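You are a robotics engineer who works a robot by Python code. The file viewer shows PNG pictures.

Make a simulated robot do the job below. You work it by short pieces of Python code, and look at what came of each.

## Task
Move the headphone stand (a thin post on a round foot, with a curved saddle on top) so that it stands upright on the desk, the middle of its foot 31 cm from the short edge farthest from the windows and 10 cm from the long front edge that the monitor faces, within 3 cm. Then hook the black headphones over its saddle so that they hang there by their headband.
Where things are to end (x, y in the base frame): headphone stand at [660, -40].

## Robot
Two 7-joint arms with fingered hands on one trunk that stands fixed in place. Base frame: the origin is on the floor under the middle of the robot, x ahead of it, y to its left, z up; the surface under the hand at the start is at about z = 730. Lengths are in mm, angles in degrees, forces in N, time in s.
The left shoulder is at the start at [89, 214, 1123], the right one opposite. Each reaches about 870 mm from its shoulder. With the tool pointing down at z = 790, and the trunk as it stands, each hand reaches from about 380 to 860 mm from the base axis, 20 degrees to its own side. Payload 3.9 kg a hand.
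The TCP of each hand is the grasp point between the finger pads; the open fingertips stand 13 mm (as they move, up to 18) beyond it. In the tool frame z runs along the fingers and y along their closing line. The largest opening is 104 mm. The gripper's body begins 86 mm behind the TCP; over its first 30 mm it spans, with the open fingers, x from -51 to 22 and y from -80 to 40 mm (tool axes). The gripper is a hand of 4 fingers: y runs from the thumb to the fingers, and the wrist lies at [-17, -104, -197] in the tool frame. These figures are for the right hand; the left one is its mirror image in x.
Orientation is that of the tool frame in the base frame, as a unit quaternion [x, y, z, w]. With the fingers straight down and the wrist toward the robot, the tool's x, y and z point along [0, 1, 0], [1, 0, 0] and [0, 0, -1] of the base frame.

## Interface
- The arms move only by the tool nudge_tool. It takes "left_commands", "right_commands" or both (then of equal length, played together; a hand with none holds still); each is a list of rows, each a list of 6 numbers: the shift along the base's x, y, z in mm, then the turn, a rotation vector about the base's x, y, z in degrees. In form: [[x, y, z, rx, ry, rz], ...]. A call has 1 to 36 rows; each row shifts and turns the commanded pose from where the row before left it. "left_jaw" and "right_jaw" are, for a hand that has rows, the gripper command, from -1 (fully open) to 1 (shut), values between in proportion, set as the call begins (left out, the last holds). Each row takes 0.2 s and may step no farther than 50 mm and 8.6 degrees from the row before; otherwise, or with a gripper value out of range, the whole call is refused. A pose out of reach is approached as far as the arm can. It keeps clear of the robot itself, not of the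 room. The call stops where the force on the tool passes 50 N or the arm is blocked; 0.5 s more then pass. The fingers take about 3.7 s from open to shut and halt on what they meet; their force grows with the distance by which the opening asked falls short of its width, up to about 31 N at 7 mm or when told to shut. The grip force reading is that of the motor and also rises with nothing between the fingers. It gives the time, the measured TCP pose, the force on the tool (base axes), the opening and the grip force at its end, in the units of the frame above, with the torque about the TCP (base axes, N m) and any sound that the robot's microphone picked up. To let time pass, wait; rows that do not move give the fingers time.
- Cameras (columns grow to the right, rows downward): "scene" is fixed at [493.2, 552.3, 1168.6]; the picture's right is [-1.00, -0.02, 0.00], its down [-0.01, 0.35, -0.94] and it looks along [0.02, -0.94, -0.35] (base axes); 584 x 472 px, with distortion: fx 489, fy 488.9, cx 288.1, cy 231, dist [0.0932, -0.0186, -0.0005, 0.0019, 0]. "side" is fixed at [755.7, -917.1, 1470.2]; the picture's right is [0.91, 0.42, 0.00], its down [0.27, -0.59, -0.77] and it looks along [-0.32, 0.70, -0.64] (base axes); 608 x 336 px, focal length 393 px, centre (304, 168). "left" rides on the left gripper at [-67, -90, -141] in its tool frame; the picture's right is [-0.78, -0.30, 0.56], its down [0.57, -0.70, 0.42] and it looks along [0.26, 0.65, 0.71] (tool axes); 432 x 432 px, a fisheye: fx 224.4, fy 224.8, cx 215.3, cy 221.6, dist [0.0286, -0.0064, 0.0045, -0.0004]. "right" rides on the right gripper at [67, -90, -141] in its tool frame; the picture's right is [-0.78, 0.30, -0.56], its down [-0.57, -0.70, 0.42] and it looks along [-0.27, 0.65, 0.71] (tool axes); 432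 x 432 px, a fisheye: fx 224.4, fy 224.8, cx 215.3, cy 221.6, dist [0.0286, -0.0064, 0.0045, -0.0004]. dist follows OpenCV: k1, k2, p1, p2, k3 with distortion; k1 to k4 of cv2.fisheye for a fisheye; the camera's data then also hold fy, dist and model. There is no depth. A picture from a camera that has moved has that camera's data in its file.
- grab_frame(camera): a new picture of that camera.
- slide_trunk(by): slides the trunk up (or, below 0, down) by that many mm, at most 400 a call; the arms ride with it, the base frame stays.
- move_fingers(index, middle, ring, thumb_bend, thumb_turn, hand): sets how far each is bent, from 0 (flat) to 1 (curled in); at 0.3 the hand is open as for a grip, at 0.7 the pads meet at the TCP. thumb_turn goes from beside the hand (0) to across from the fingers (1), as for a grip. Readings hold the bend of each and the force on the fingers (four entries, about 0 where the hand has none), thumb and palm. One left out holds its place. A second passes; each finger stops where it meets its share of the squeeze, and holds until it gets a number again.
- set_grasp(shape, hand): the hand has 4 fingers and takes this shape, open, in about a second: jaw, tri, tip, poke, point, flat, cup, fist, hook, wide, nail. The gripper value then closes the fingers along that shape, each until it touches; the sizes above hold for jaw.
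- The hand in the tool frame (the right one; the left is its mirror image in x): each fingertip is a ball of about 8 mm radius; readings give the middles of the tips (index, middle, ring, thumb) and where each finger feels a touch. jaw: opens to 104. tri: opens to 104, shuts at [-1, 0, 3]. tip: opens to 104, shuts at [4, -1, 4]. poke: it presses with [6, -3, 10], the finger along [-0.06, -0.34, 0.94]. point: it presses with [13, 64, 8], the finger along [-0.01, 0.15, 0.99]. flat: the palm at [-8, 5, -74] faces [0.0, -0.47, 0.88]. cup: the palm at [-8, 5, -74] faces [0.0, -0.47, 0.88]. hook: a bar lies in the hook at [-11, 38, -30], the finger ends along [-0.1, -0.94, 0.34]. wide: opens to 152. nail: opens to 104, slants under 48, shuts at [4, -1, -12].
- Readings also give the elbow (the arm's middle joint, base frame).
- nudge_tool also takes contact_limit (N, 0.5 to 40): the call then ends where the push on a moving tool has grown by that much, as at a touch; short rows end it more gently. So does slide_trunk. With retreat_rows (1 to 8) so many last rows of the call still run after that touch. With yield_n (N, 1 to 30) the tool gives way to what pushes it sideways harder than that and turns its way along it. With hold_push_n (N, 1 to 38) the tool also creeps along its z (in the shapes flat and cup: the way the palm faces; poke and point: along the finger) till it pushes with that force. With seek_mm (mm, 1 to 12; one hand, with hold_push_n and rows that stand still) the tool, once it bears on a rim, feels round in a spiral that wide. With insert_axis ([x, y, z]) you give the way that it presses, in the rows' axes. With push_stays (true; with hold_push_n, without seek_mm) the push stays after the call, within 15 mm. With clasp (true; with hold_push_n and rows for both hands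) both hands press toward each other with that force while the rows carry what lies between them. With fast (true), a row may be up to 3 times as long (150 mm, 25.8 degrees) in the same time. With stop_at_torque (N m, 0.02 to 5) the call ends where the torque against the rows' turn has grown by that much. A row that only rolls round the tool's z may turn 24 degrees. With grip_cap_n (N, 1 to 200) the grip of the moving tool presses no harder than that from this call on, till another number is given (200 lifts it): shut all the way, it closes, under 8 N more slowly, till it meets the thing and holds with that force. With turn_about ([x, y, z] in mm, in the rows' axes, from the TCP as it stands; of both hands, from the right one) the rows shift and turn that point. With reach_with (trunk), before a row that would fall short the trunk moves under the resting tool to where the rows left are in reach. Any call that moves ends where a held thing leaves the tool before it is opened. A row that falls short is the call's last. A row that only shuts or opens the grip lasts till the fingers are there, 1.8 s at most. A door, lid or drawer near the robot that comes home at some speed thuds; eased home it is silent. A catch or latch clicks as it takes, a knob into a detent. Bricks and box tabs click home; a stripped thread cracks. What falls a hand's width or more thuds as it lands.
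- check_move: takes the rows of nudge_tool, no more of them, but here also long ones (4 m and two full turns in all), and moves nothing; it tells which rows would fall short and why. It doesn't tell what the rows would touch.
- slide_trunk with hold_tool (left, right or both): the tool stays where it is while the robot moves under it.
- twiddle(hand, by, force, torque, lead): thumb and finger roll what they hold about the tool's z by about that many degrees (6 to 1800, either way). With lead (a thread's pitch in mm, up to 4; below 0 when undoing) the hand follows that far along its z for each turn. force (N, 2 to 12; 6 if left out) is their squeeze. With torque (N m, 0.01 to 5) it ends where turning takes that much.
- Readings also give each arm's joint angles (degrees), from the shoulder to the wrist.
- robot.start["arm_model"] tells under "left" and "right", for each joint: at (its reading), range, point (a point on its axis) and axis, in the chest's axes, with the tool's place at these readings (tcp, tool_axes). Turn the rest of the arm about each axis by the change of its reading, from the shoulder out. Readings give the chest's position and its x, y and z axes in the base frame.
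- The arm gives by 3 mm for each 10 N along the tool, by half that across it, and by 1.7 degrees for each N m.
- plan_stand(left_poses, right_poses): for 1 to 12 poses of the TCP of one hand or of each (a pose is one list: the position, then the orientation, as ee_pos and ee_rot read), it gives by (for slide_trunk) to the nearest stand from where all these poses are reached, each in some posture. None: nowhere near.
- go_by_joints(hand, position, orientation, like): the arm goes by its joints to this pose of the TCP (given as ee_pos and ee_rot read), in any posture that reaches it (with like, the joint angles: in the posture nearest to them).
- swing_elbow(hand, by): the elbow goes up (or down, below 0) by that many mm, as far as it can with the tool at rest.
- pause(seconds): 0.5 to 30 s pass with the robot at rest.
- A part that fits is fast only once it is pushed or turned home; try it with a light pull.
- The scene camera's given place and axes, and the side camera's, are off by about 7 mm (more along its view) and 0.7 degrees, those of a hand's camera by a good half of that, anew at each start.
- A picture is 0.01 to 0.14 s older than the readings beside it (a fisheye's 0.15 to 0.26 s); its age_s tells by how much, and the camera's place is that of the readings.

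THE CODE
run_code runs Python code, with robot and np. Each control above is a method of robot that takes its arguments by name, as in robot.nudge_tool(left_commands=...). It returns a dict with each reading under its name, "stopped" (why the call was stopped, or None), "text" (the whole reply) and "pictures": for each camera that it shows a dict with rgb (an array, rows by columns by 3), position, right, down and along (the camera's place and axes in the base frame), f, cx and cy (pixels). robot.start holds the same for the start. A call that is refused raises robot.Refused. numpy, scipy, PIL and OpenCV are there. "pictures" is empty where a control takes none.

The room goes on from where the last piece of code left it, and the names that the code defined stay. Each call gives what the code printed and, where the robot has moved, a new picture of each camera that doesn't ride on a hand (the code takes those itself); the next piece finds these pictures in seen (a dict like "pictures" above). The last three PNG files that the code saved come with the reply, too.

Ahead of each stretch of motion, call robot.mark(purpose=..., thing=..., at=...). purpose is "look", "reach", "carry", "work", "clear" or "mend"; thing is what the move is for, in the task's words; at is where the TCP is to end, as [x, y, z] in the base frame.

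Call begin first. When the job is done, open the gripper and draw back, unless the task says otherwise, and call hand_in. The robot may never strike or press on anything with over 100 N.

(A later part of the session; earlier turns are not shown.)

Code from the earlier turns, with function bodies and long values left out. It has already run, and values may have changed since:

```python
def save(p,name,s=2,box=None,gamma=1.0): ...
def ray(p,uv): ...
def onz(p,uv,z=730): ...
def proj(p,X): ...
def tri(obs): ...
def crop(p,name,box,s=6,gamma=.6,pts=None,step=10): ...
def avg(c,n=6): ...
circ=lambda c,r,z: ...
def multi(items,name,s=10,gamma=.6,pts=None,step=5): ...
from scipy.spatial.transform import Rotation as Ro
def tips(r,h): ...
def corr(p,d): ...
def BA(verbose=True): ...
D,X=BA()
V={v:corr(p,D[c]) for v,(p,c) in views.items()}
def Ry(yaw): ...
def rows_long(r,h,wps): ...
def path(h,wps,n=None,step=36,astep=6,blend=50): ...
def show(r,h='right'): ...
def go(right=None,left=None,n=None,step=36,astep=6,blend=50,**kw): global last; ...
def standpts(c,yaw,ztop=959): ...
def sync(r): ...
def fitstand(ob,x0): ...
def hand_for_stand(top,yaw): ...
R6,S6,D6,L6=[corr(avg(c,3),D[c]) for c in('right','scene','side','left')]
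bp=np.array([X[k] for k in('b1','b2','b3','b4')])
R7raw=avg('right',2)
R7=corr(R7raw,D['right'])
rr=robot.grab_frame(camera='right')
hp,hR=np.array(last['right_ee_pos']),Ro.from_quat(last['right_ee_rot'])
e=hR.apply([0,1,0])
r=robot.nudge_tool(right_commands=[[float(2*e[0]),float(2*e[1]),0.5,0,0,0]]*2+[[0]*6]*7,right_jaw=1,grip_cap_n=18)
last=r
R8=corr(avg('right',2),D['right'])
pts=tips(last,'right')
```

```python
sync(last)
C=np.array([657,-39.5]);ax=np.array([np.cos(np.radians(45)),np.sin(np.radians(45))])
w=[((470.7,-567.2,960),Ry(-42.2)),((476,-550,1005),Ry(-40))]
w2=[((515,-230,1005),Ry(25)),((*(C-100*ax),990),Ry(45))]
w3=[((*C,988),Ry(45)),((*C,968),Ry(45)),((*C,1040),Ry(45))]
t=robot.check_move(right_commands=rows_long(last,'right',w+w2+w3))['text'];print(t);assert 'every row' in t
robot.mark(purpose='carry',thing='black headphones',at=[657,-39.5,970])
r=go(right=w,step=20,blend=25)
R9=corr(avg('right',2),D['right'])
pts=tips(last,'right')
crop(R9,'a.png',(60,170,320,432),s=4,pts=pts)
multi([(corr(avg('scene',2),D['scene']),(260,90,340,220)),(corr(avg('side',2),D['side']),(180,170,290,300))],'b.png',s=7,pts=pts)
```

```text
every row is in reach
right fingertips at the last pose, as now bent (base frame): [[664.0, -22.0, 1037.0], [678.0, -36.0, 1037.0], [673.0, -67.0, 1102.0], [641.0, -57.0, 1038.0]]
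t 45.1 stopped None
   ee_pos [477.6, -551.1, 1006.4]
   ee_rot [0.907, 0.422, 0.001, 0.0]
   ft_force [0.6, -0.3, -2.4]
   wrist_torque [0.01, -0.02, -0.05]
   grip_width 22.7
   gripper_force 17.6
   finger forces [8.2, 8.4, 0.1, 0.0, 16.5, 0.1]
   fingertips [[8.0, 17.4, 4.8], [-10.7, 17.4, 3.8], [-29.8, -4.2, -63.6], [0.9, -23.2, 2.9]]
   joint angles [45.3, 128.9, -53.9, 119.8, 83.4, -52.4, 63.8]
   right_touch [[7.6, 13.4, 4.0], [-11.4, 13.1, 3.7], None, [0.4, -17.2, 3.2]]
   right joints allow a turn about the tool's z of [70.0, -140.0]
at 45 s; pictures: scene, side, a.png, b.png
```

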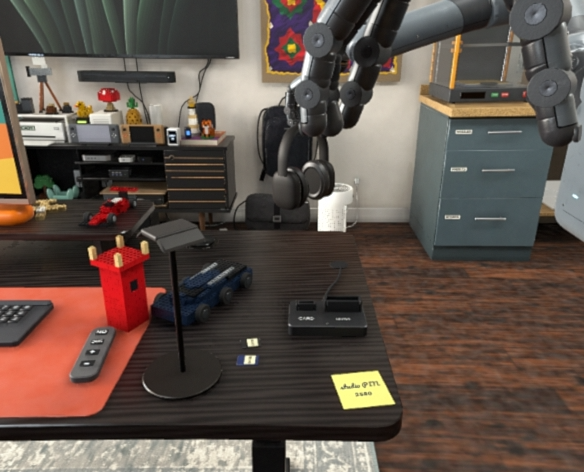

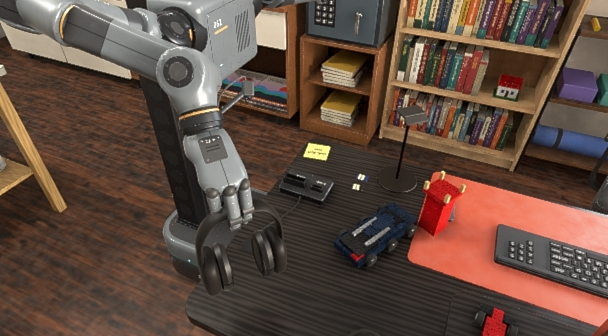

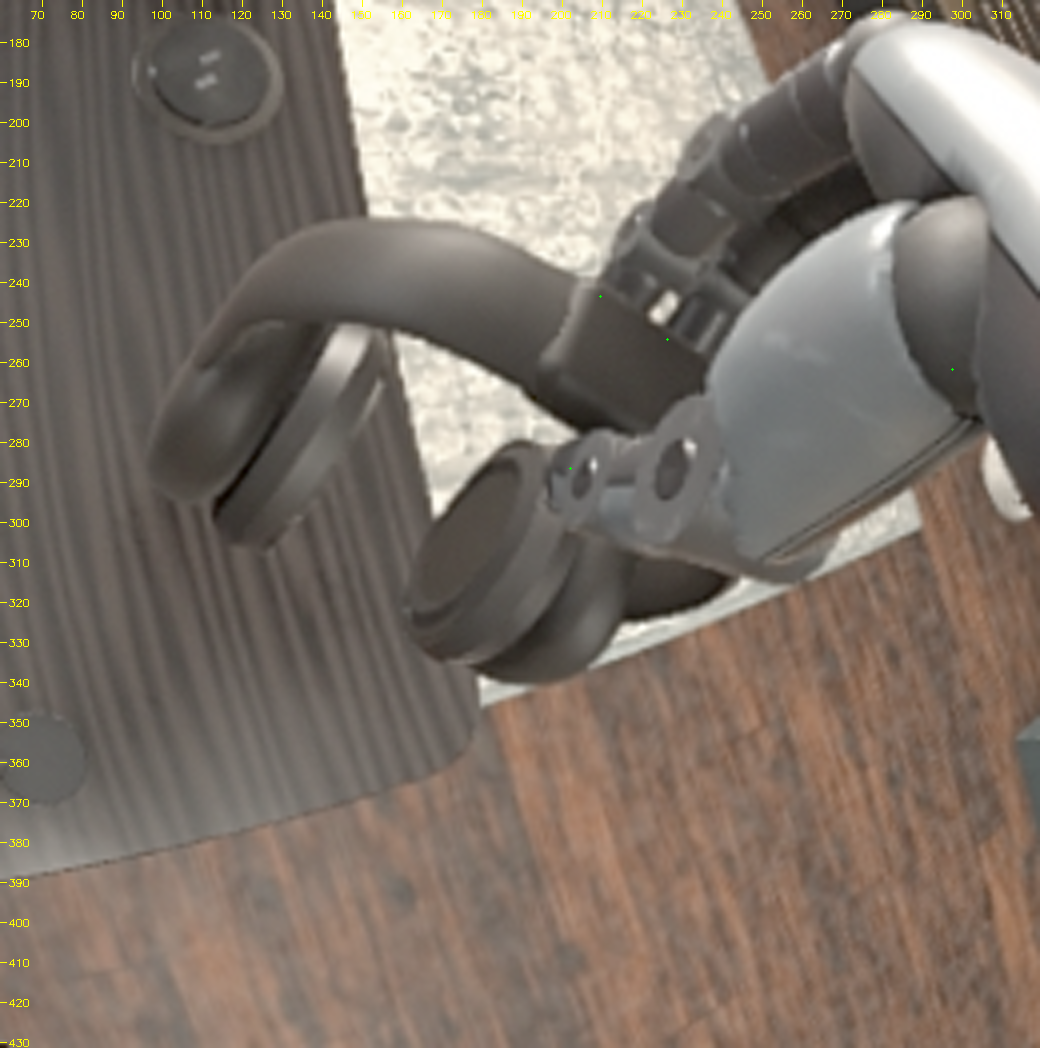

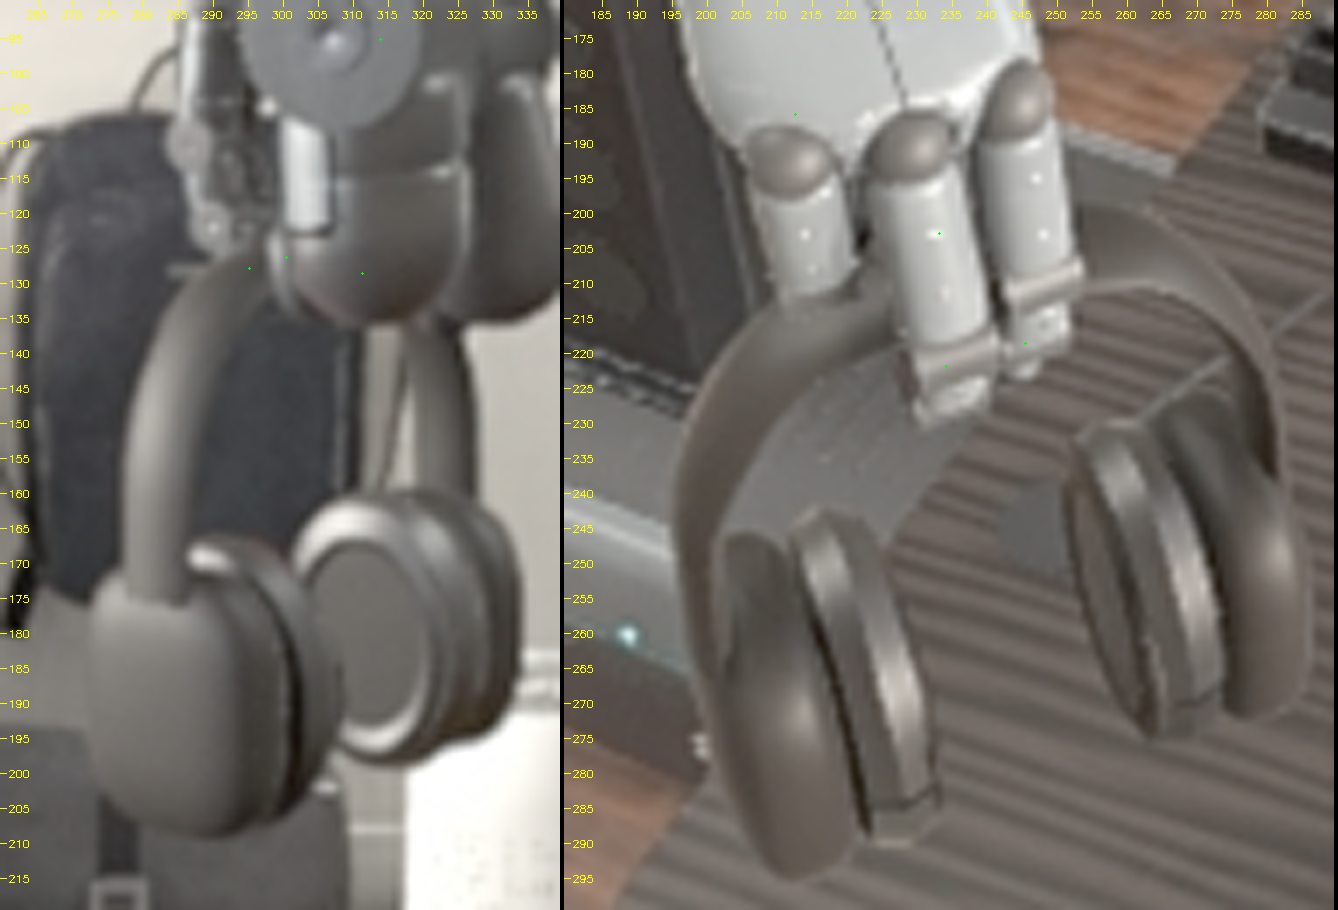

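```python
sync(last)
w2=[((520,-215,1005),Ry(30)),((*(C-100*ax),993),Ry(45))]
t=robot.check_move(right_commands=path('right',w2,step=25,astep=5,blend=50))['text'];print(t);assert 'every row' in t
r=go(right=w2,step=25,astep=5,blend=50)
Ra,Sa,Da,La=[corr(avg(c,2),D[c]) for c in('right','scene','side','left')]
pts=np.vstack([tips(last,'right'),standpts(C,-45)])
crop(Ra,'a.png',(60,120,320,382),s=4,pts=pts)
multi([(Sa,(120,150,320,410)),(Da,(310,60,450,220))],'b.png',s=4,pts=pts,step=10)
```

```text
every row is in reach
right fingertips at the last pose, as now bent (base frame): [[592.0, -91.0, 988.0], [605.0, -105.0, 988.0], [603.0, -134.0, 1056.0], [568.0, -125.0, 989.0]]
t 50.0 stopped None
   ee_pos [585.4, -109.3, 991.8]
   ee_rot [0.384, 0.923, 0.005, 0.002]
   ft_force [0.0, 0.3, -2.1]
   wrist_torque [0.0, -0.02, 0.0]
   grip_width 22.0
   gripper_force 18.0
   finger forces [7.9, 8.6, 0.1, 0.0, 16.5, 0.0]
   fingertips [[8.0, 17.4, 4.8], [-10.7, 17.4, 3.8], [-29.8, -4.2, -63.6], [0.2, -23.5, 3.0]]
   joint angles [66.8, 69.0, -50.1, 115.2, 84.5, -64.1, 16.8]
   right_touch [[7.6, 12.8, 4.1], [-10.1, 13.3, 4.2], None, [0.7, -17.2, 2.9]]
   right joints allow a turn about the tool's z of [190.0, -170.0]
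at 50 s; pictures: scene, side, a.png, b.png
```

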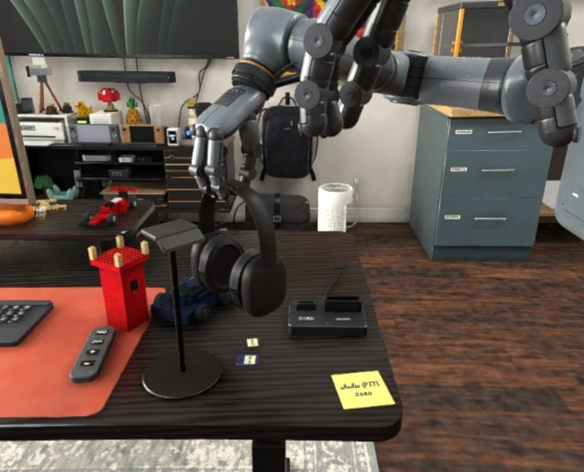

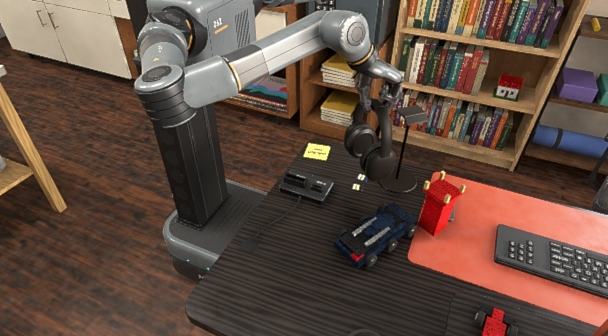

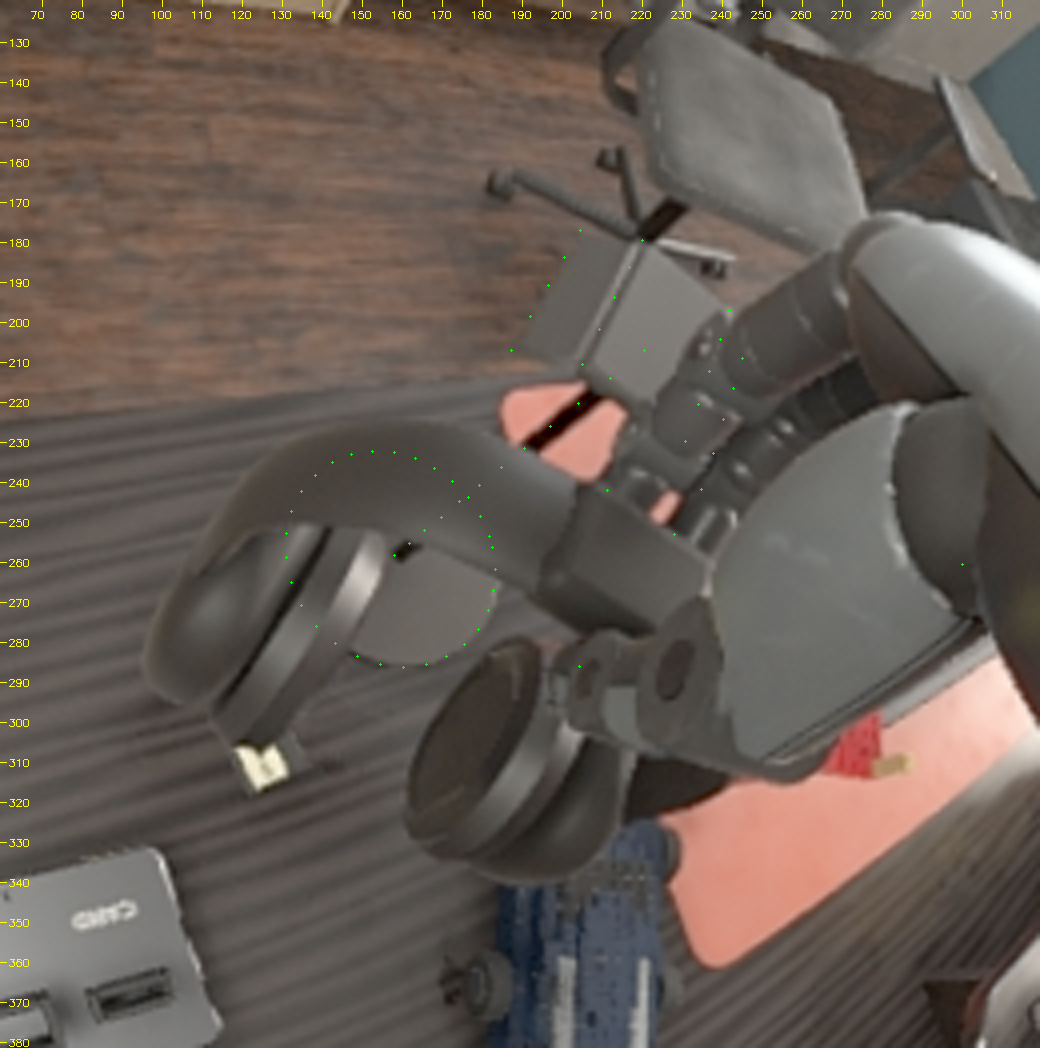

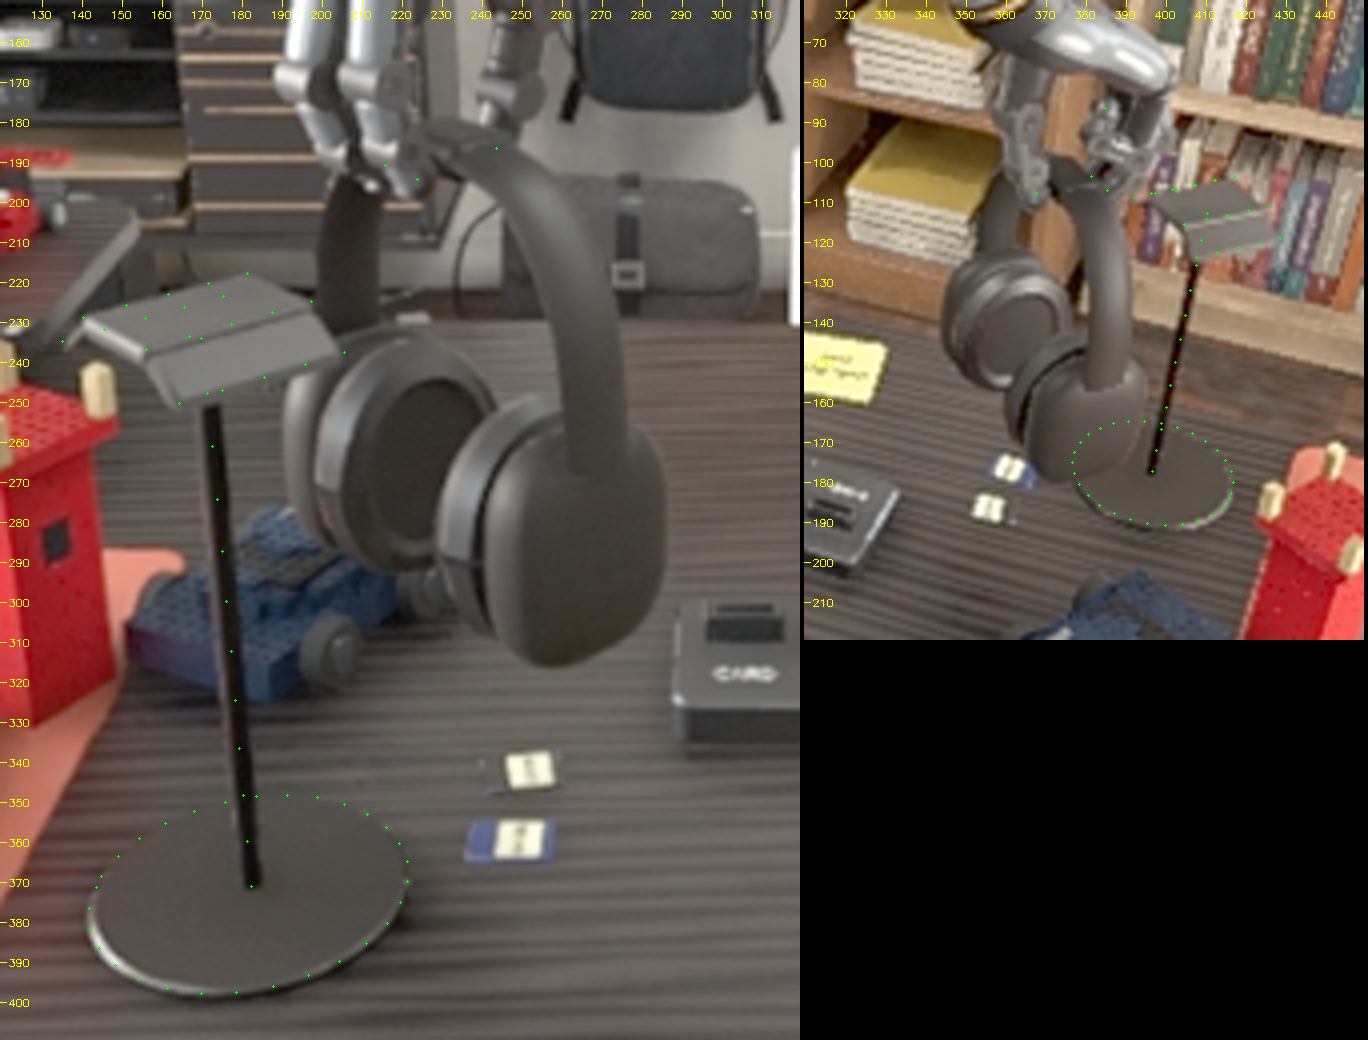

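```python
sync(last)
T=C+2.5*ax+[0.3,-0.3]
r=go(right=[((*(T-8*ax),989),Ry(45)),((*T,980),Ry(45))],n=9,blend=10)
assert not r['stopped']
sync(r)
r=go(right=[((*T,965),Ry(45))],n=10,contact_limit=2.5)
Ra,Sa,Da,La=[corr(avg(c,2),D[c]) for c in('right','scene','side','left')]
pts=np.vstack([tips(last,'right'),standpts(C,-45)])
crop(Ra,'a.png',(80,180,300,380),s=4,pts=pts)
multi([(Sa,(120,170,240,350)),(Da,(360,70,460,200))],'b.png',s=6,pts=pts,step=10)
```

```text
t 52.1 stopped None
   ee_pos [660.3, -38.3, 978.7]
   ee_rot [0.382, 0.924, -0.003, 0.0]
   ft_force [0.4, 0.2, -2.9]
   wrist_torque [0.0, -0.02, -0.01]
   grip_width 22.0
   gripper_force 18.6
   finger forces [7.9, 8.6, 0.0, 0.1, 16.5, 0.0]
   fingertips [[8.0, 17.4, 4.8], [-10.7, 17.4, 3.8], [-29.8, -4.2, -63.6], [0.2, -23.5, 3.0]]
   joint angles [76.1, 49.2, -57.6, 93.1, 79.6, -65.0, 14.4]
   right_touch [[7.7, 12.6, 4.3], [-11.3, 12.7, 3.8], None, [-0.2, -16.8, 3.1]]
   right joints allow a turn about the tool's z of [140.0, -70.0]
t 54.1 stopped stopped in row 7 (right hand): the force on the tool changed by as much as was asked; the commanded pose now lies on the row's line, as far along as the tool got
   ee_pos [658.3, -39.1, 973.5]
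   ee_rot [0.382, 0.924, -0.002, 0.0]
   ft_force [-0.7, -0.5, -2.9]
   wrist_torque [0.05, -0.02, 0.03]
   grip_width 22.0
   gripper_force 18.1
   finger forces [8.9, 8.6, 0.1, 0.0, 16.7, 0.0]
   fingertips [[8.0, 17.4, 4.8], [-10.7, 17.4, 3.8], [-29.8, -4.2, -63.6], [0.2, -23.5, 3.0]]
   joint angles [75.3, 49.2, -57.8, 93.4, 79.0, -64.3, 14.4]
   right_touch [[9.2, 13.5, 5.1], [-11.5, 13.1, 4.0], None, [0.0, -16.6, 2.5]]
   right joints allow a turn about the tool's z of [140.0, -70.0]
   stopped in row 7 (right hand) the force on the tool changed by as much as was asked; the commanded pose now lies on the row's line, as far along as the tool got
at 54 s; pictures: scene, side, a.png, b.png
```

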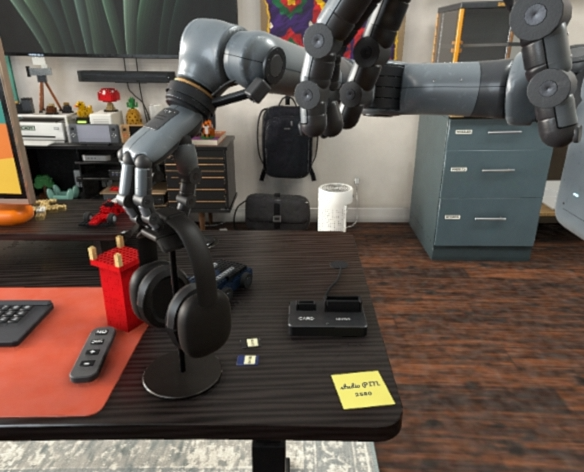

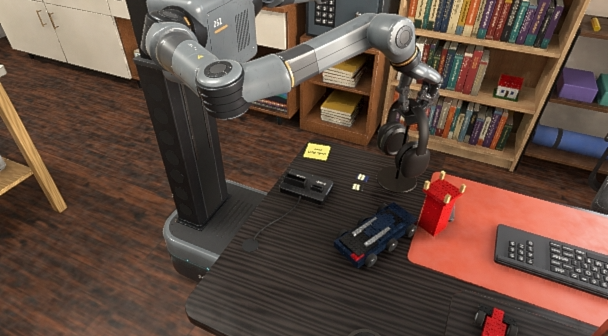

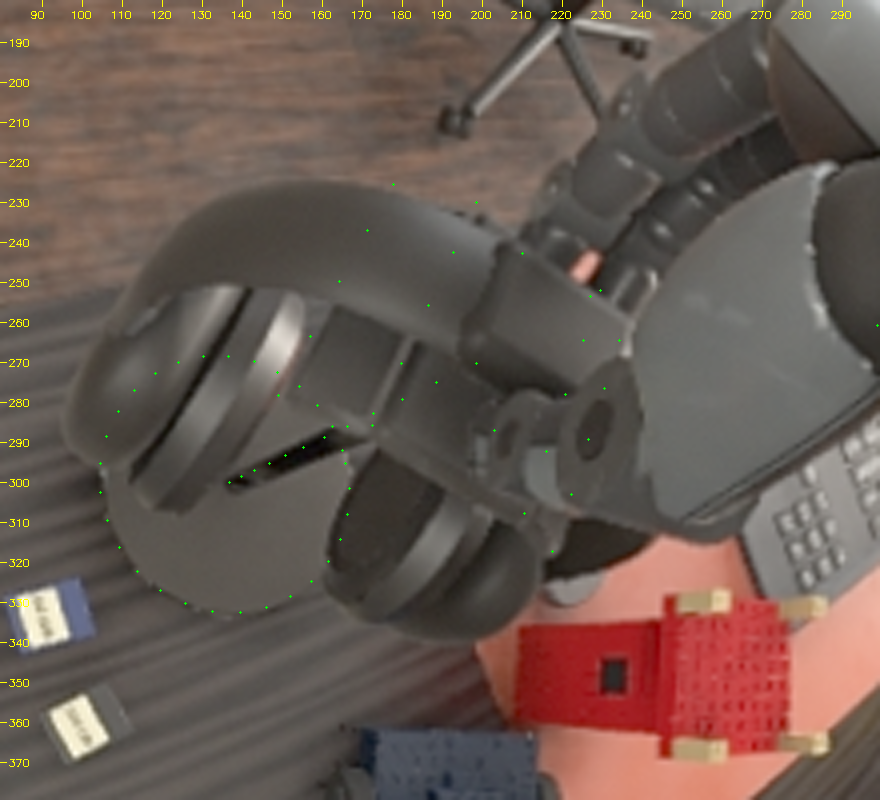

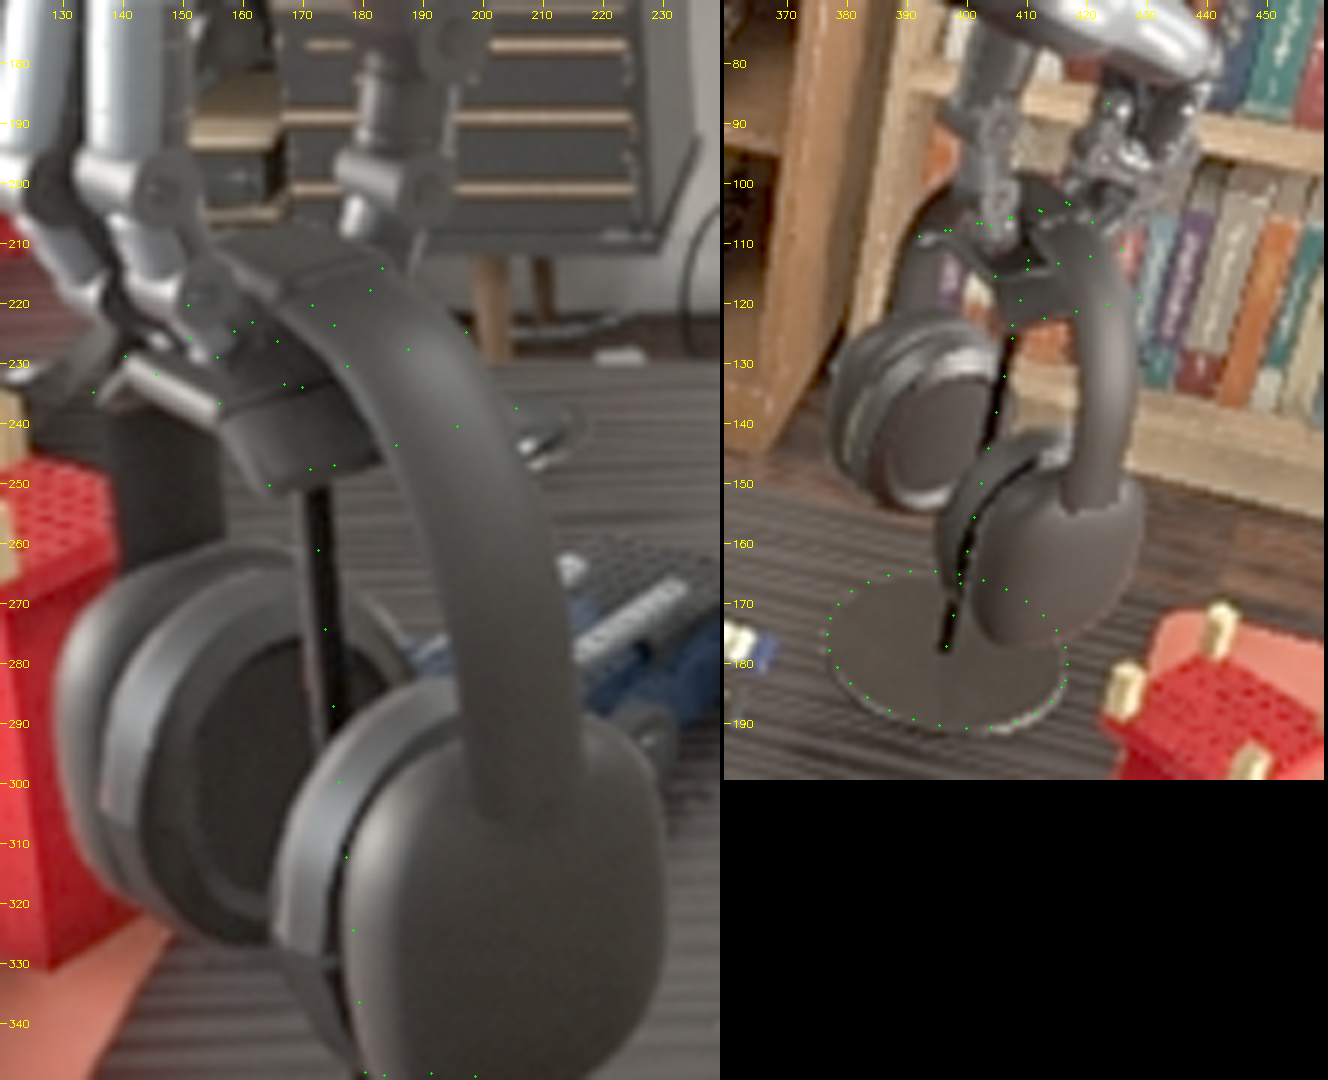

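```python
robot.mark(purpose='clear',thing='black headphones',at=[560,-200,1070])
r=robot.nudge_tool(right_commands=[[0]*6],right_jaw=0.0);show(r);last=r
import time;time.sleep(1)
Ra,Sa,Da=[corr(avg(c,1),D[c]) for c in('right','scene','side')]
pts=np.vstack([tips(last,'right'),standpts(C,-45)])
crop(Ra,'a.png',(80,180,300,380),s=4,pts=pts)
multi([(Sa,(120,170,240,370)),(Da,(360,70,460,200))],'b.png',s=5,pts=pts,step=10)
```

```text
t 55.6 stopped None
   ee_pos [657.3, -38.2, 973.4]
   ee_rot [0.382, 0.924, -0.003, 0.0]
   ft_force [0.1, 0.0, -0.9]
   wrist_torque [0.01, 0.03, 0.0]
   grip_width 51.8
   gripper_force 0.0
   finger forces [0.1, 0.0, 0.1, 0.0, 0.0, 0.0]
   fingertips [[10.5, 33.6, 3.6], [-11.0, 34.0, 3.9], [-29.7, -6.9, -54.0], [-0.5, -35.3, 3.0]]
   joint angles [75.3, 49.3, -57.8, 93.6, 78.9, -64.3, 14.6]
   left_mean force [-0.21, 0.0, 0.08]
   right_mean force [-0.19, -0.06, 0.01]
   right joints allow a turn about the tool's z of [140.0, -70.0]
at 56 s; pictures: scene, side, a.png, b.png
```

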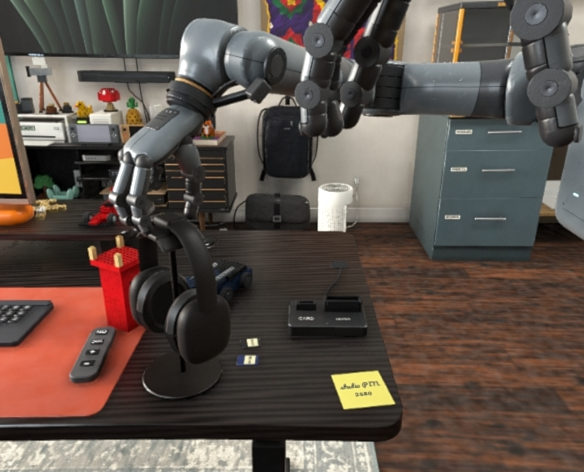

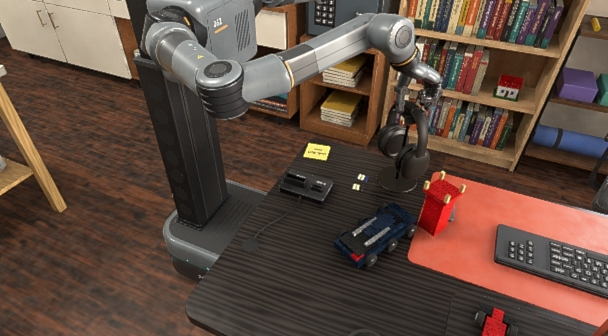

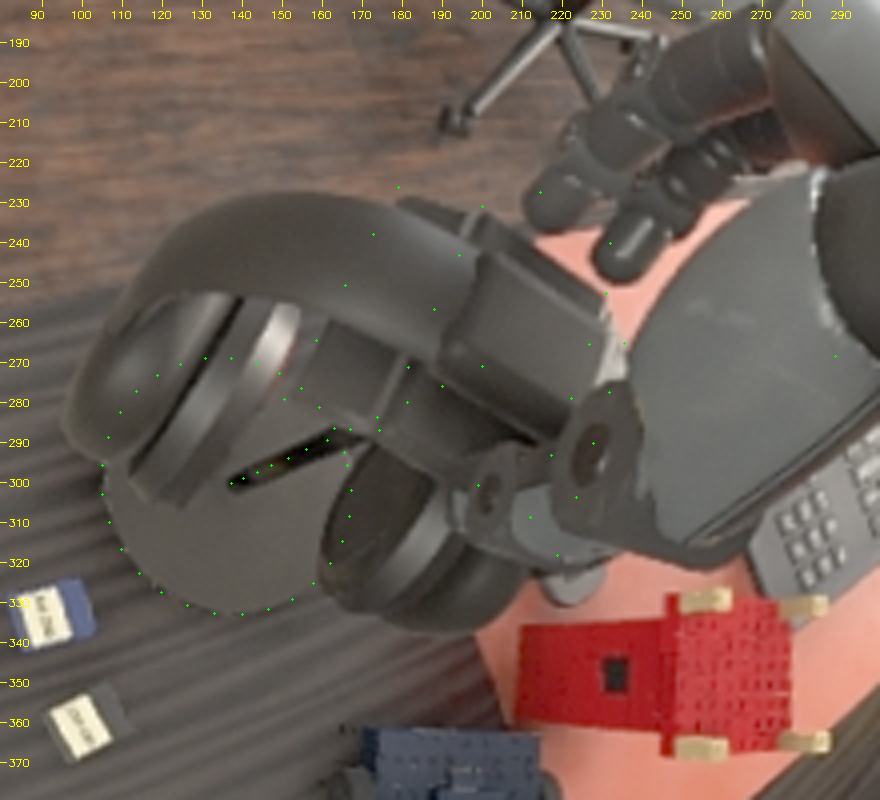

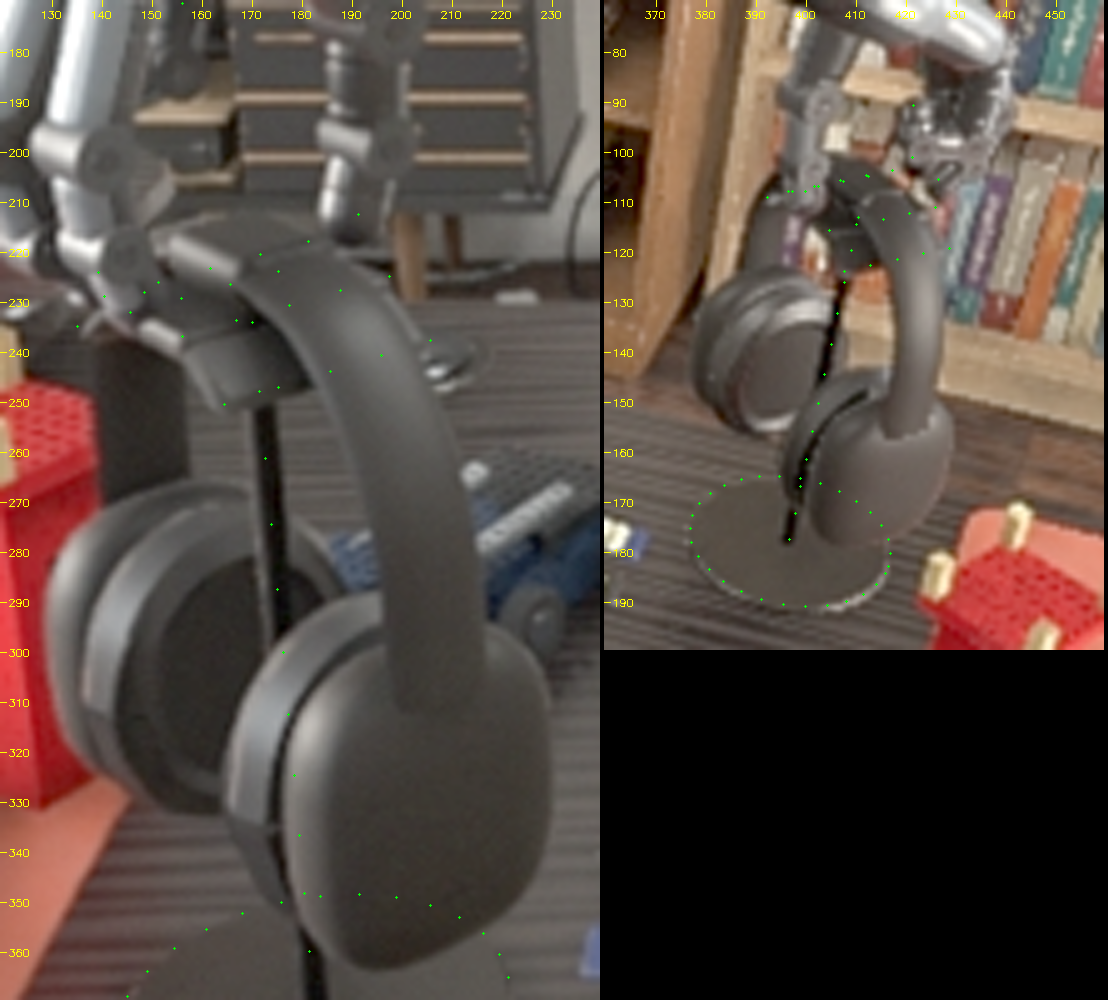

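```python
sync(last)
r=go(right=[((657,-38.5,1045),Ry(45)),((560,-200,1070),Ry(30))],step=28,blend=25,right_jaw=-1)
Rz,Sz,Dz,Lz=[corr(avg(c,3),D[c]) for c in('right','scene','side','left')]
print('foot',tri([(Sz,(182.3,371)),(Dz,(396.3,177.7)),(Ra,(137.5,301))]))
multi([(V['sc'],(40,190,420,430))],'a.png',s=3,step=20)
multi([(Sz,(40,190,420,430))],'b.png',s=3,step=20)
multi([(Rz,(60,40,260,240)),(Lz,(200,60,400,260))],'c.png',s=3,step=20)
```

```text
t 58.5 stopped None
   ee_pos [560.1, -201.8, 1070.3]
   ee_rot [0.5, 0.866, 0.001, 0.0]
   ft_force [-0.4, -0.5, -0.4]
   wrist_torque [0.01, -0.01, 0.01]
   grip_width 99.9
   gripper_force 0.0
   finger forces [0.0, 0.1, 0.1, 0.1, 0.0, 0.0]
   fingertips [[12.4, 59.6, 3.0], [-11.1, 60.4, 4.4], [-29.7, -6.9, -54.0], [0.2, -59.8, 1.6]]
   joint angles [68.1, 85.1, -42.0, 119.0, 93.3, -70.4, 24.2]
   right joints allow a turn about the tool's z of [180.0, -120.0]
foot (array([657. , -40.6, 735. ]), [0.5, 0.7, 0.2])
at 58 s; pictures: scene, side, a.png, b.png, c.png
```

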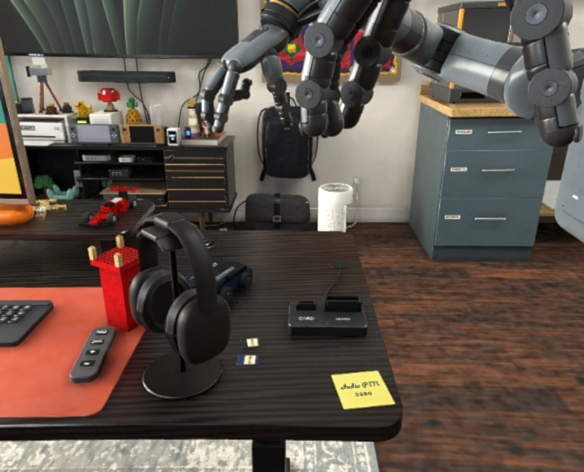

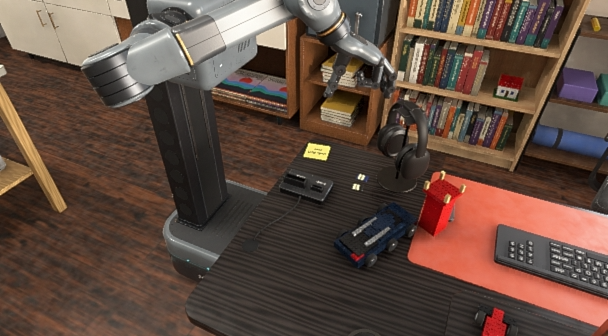

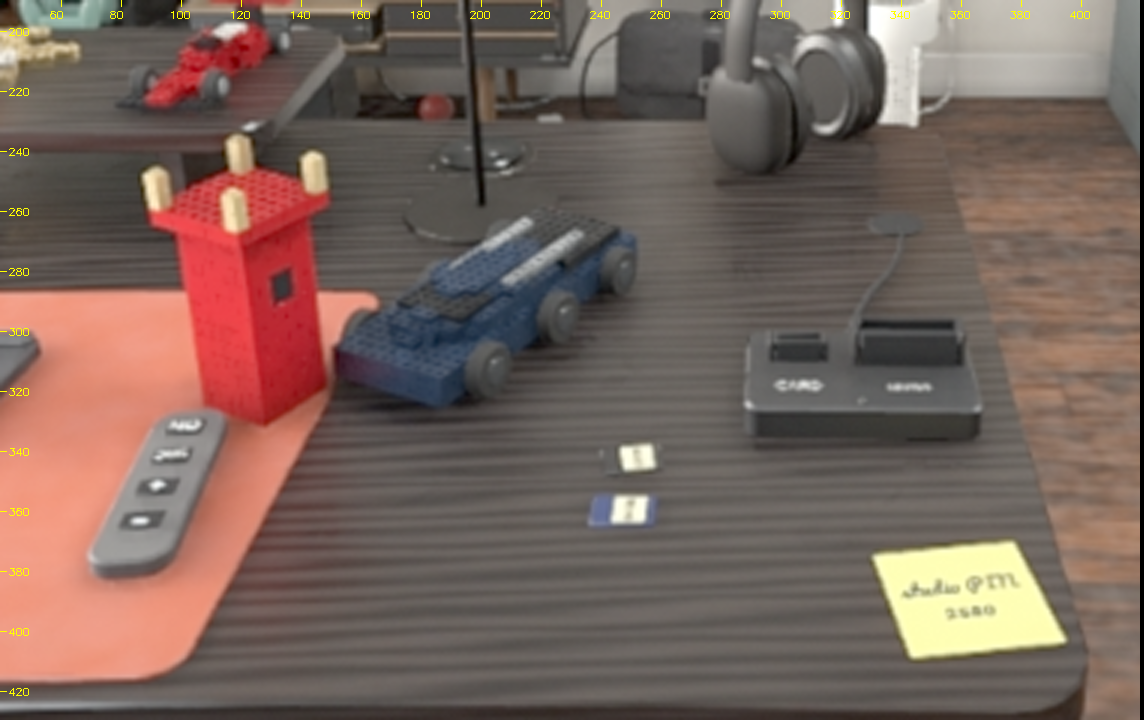

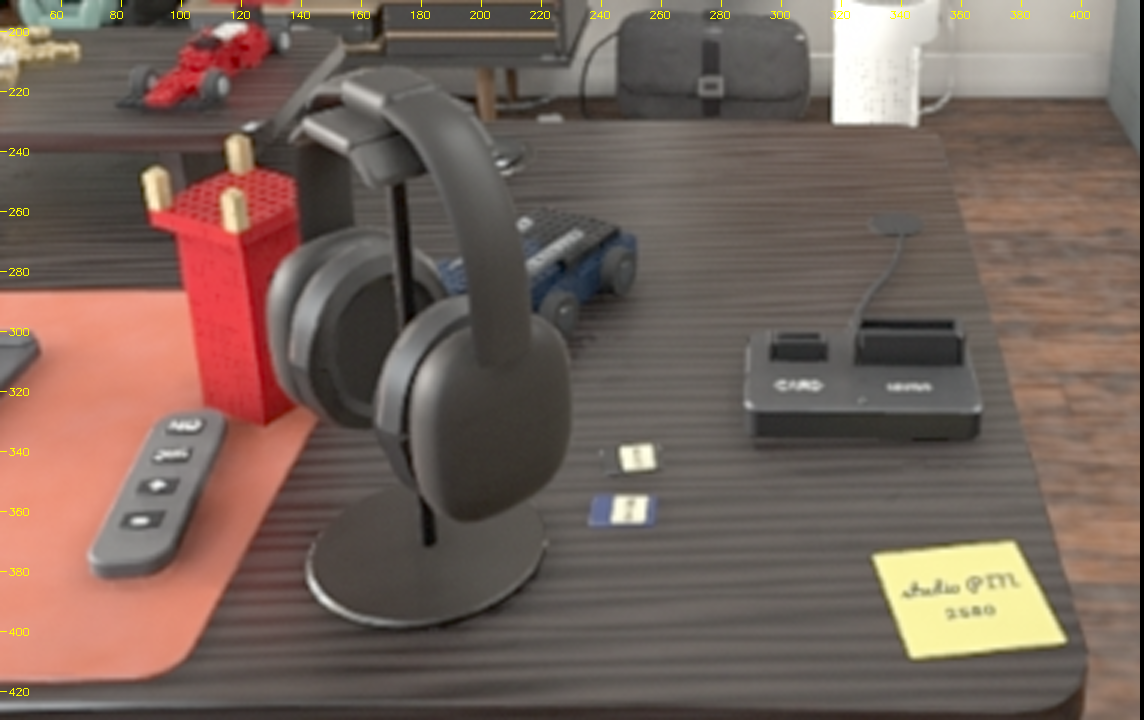

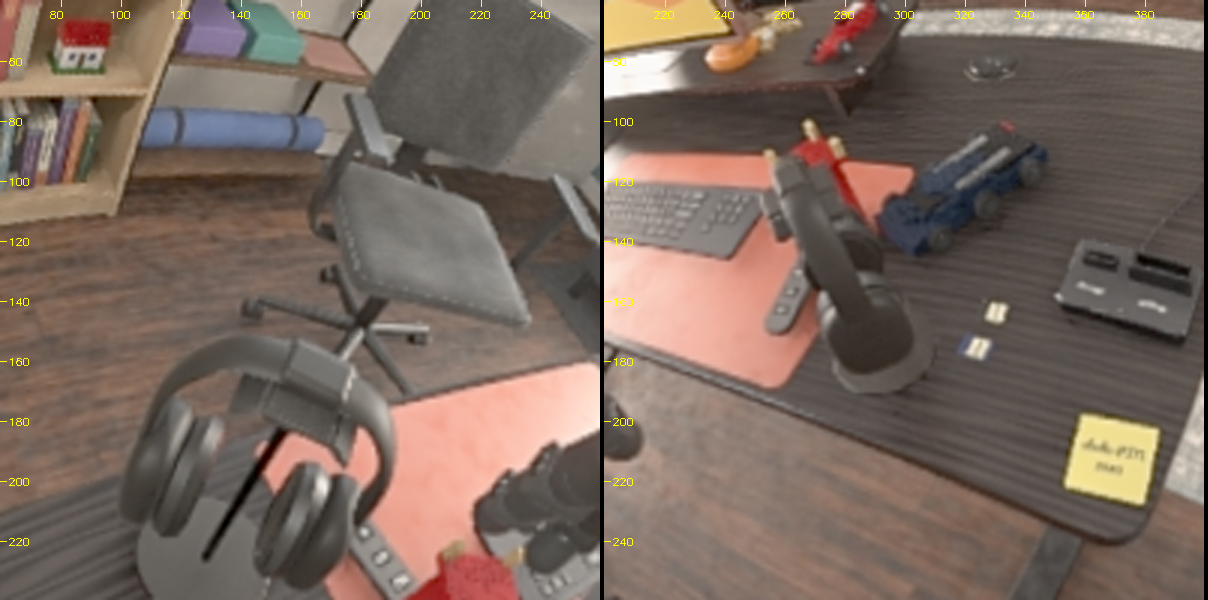

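Request:
hand_in()

```text
Handed in.
```

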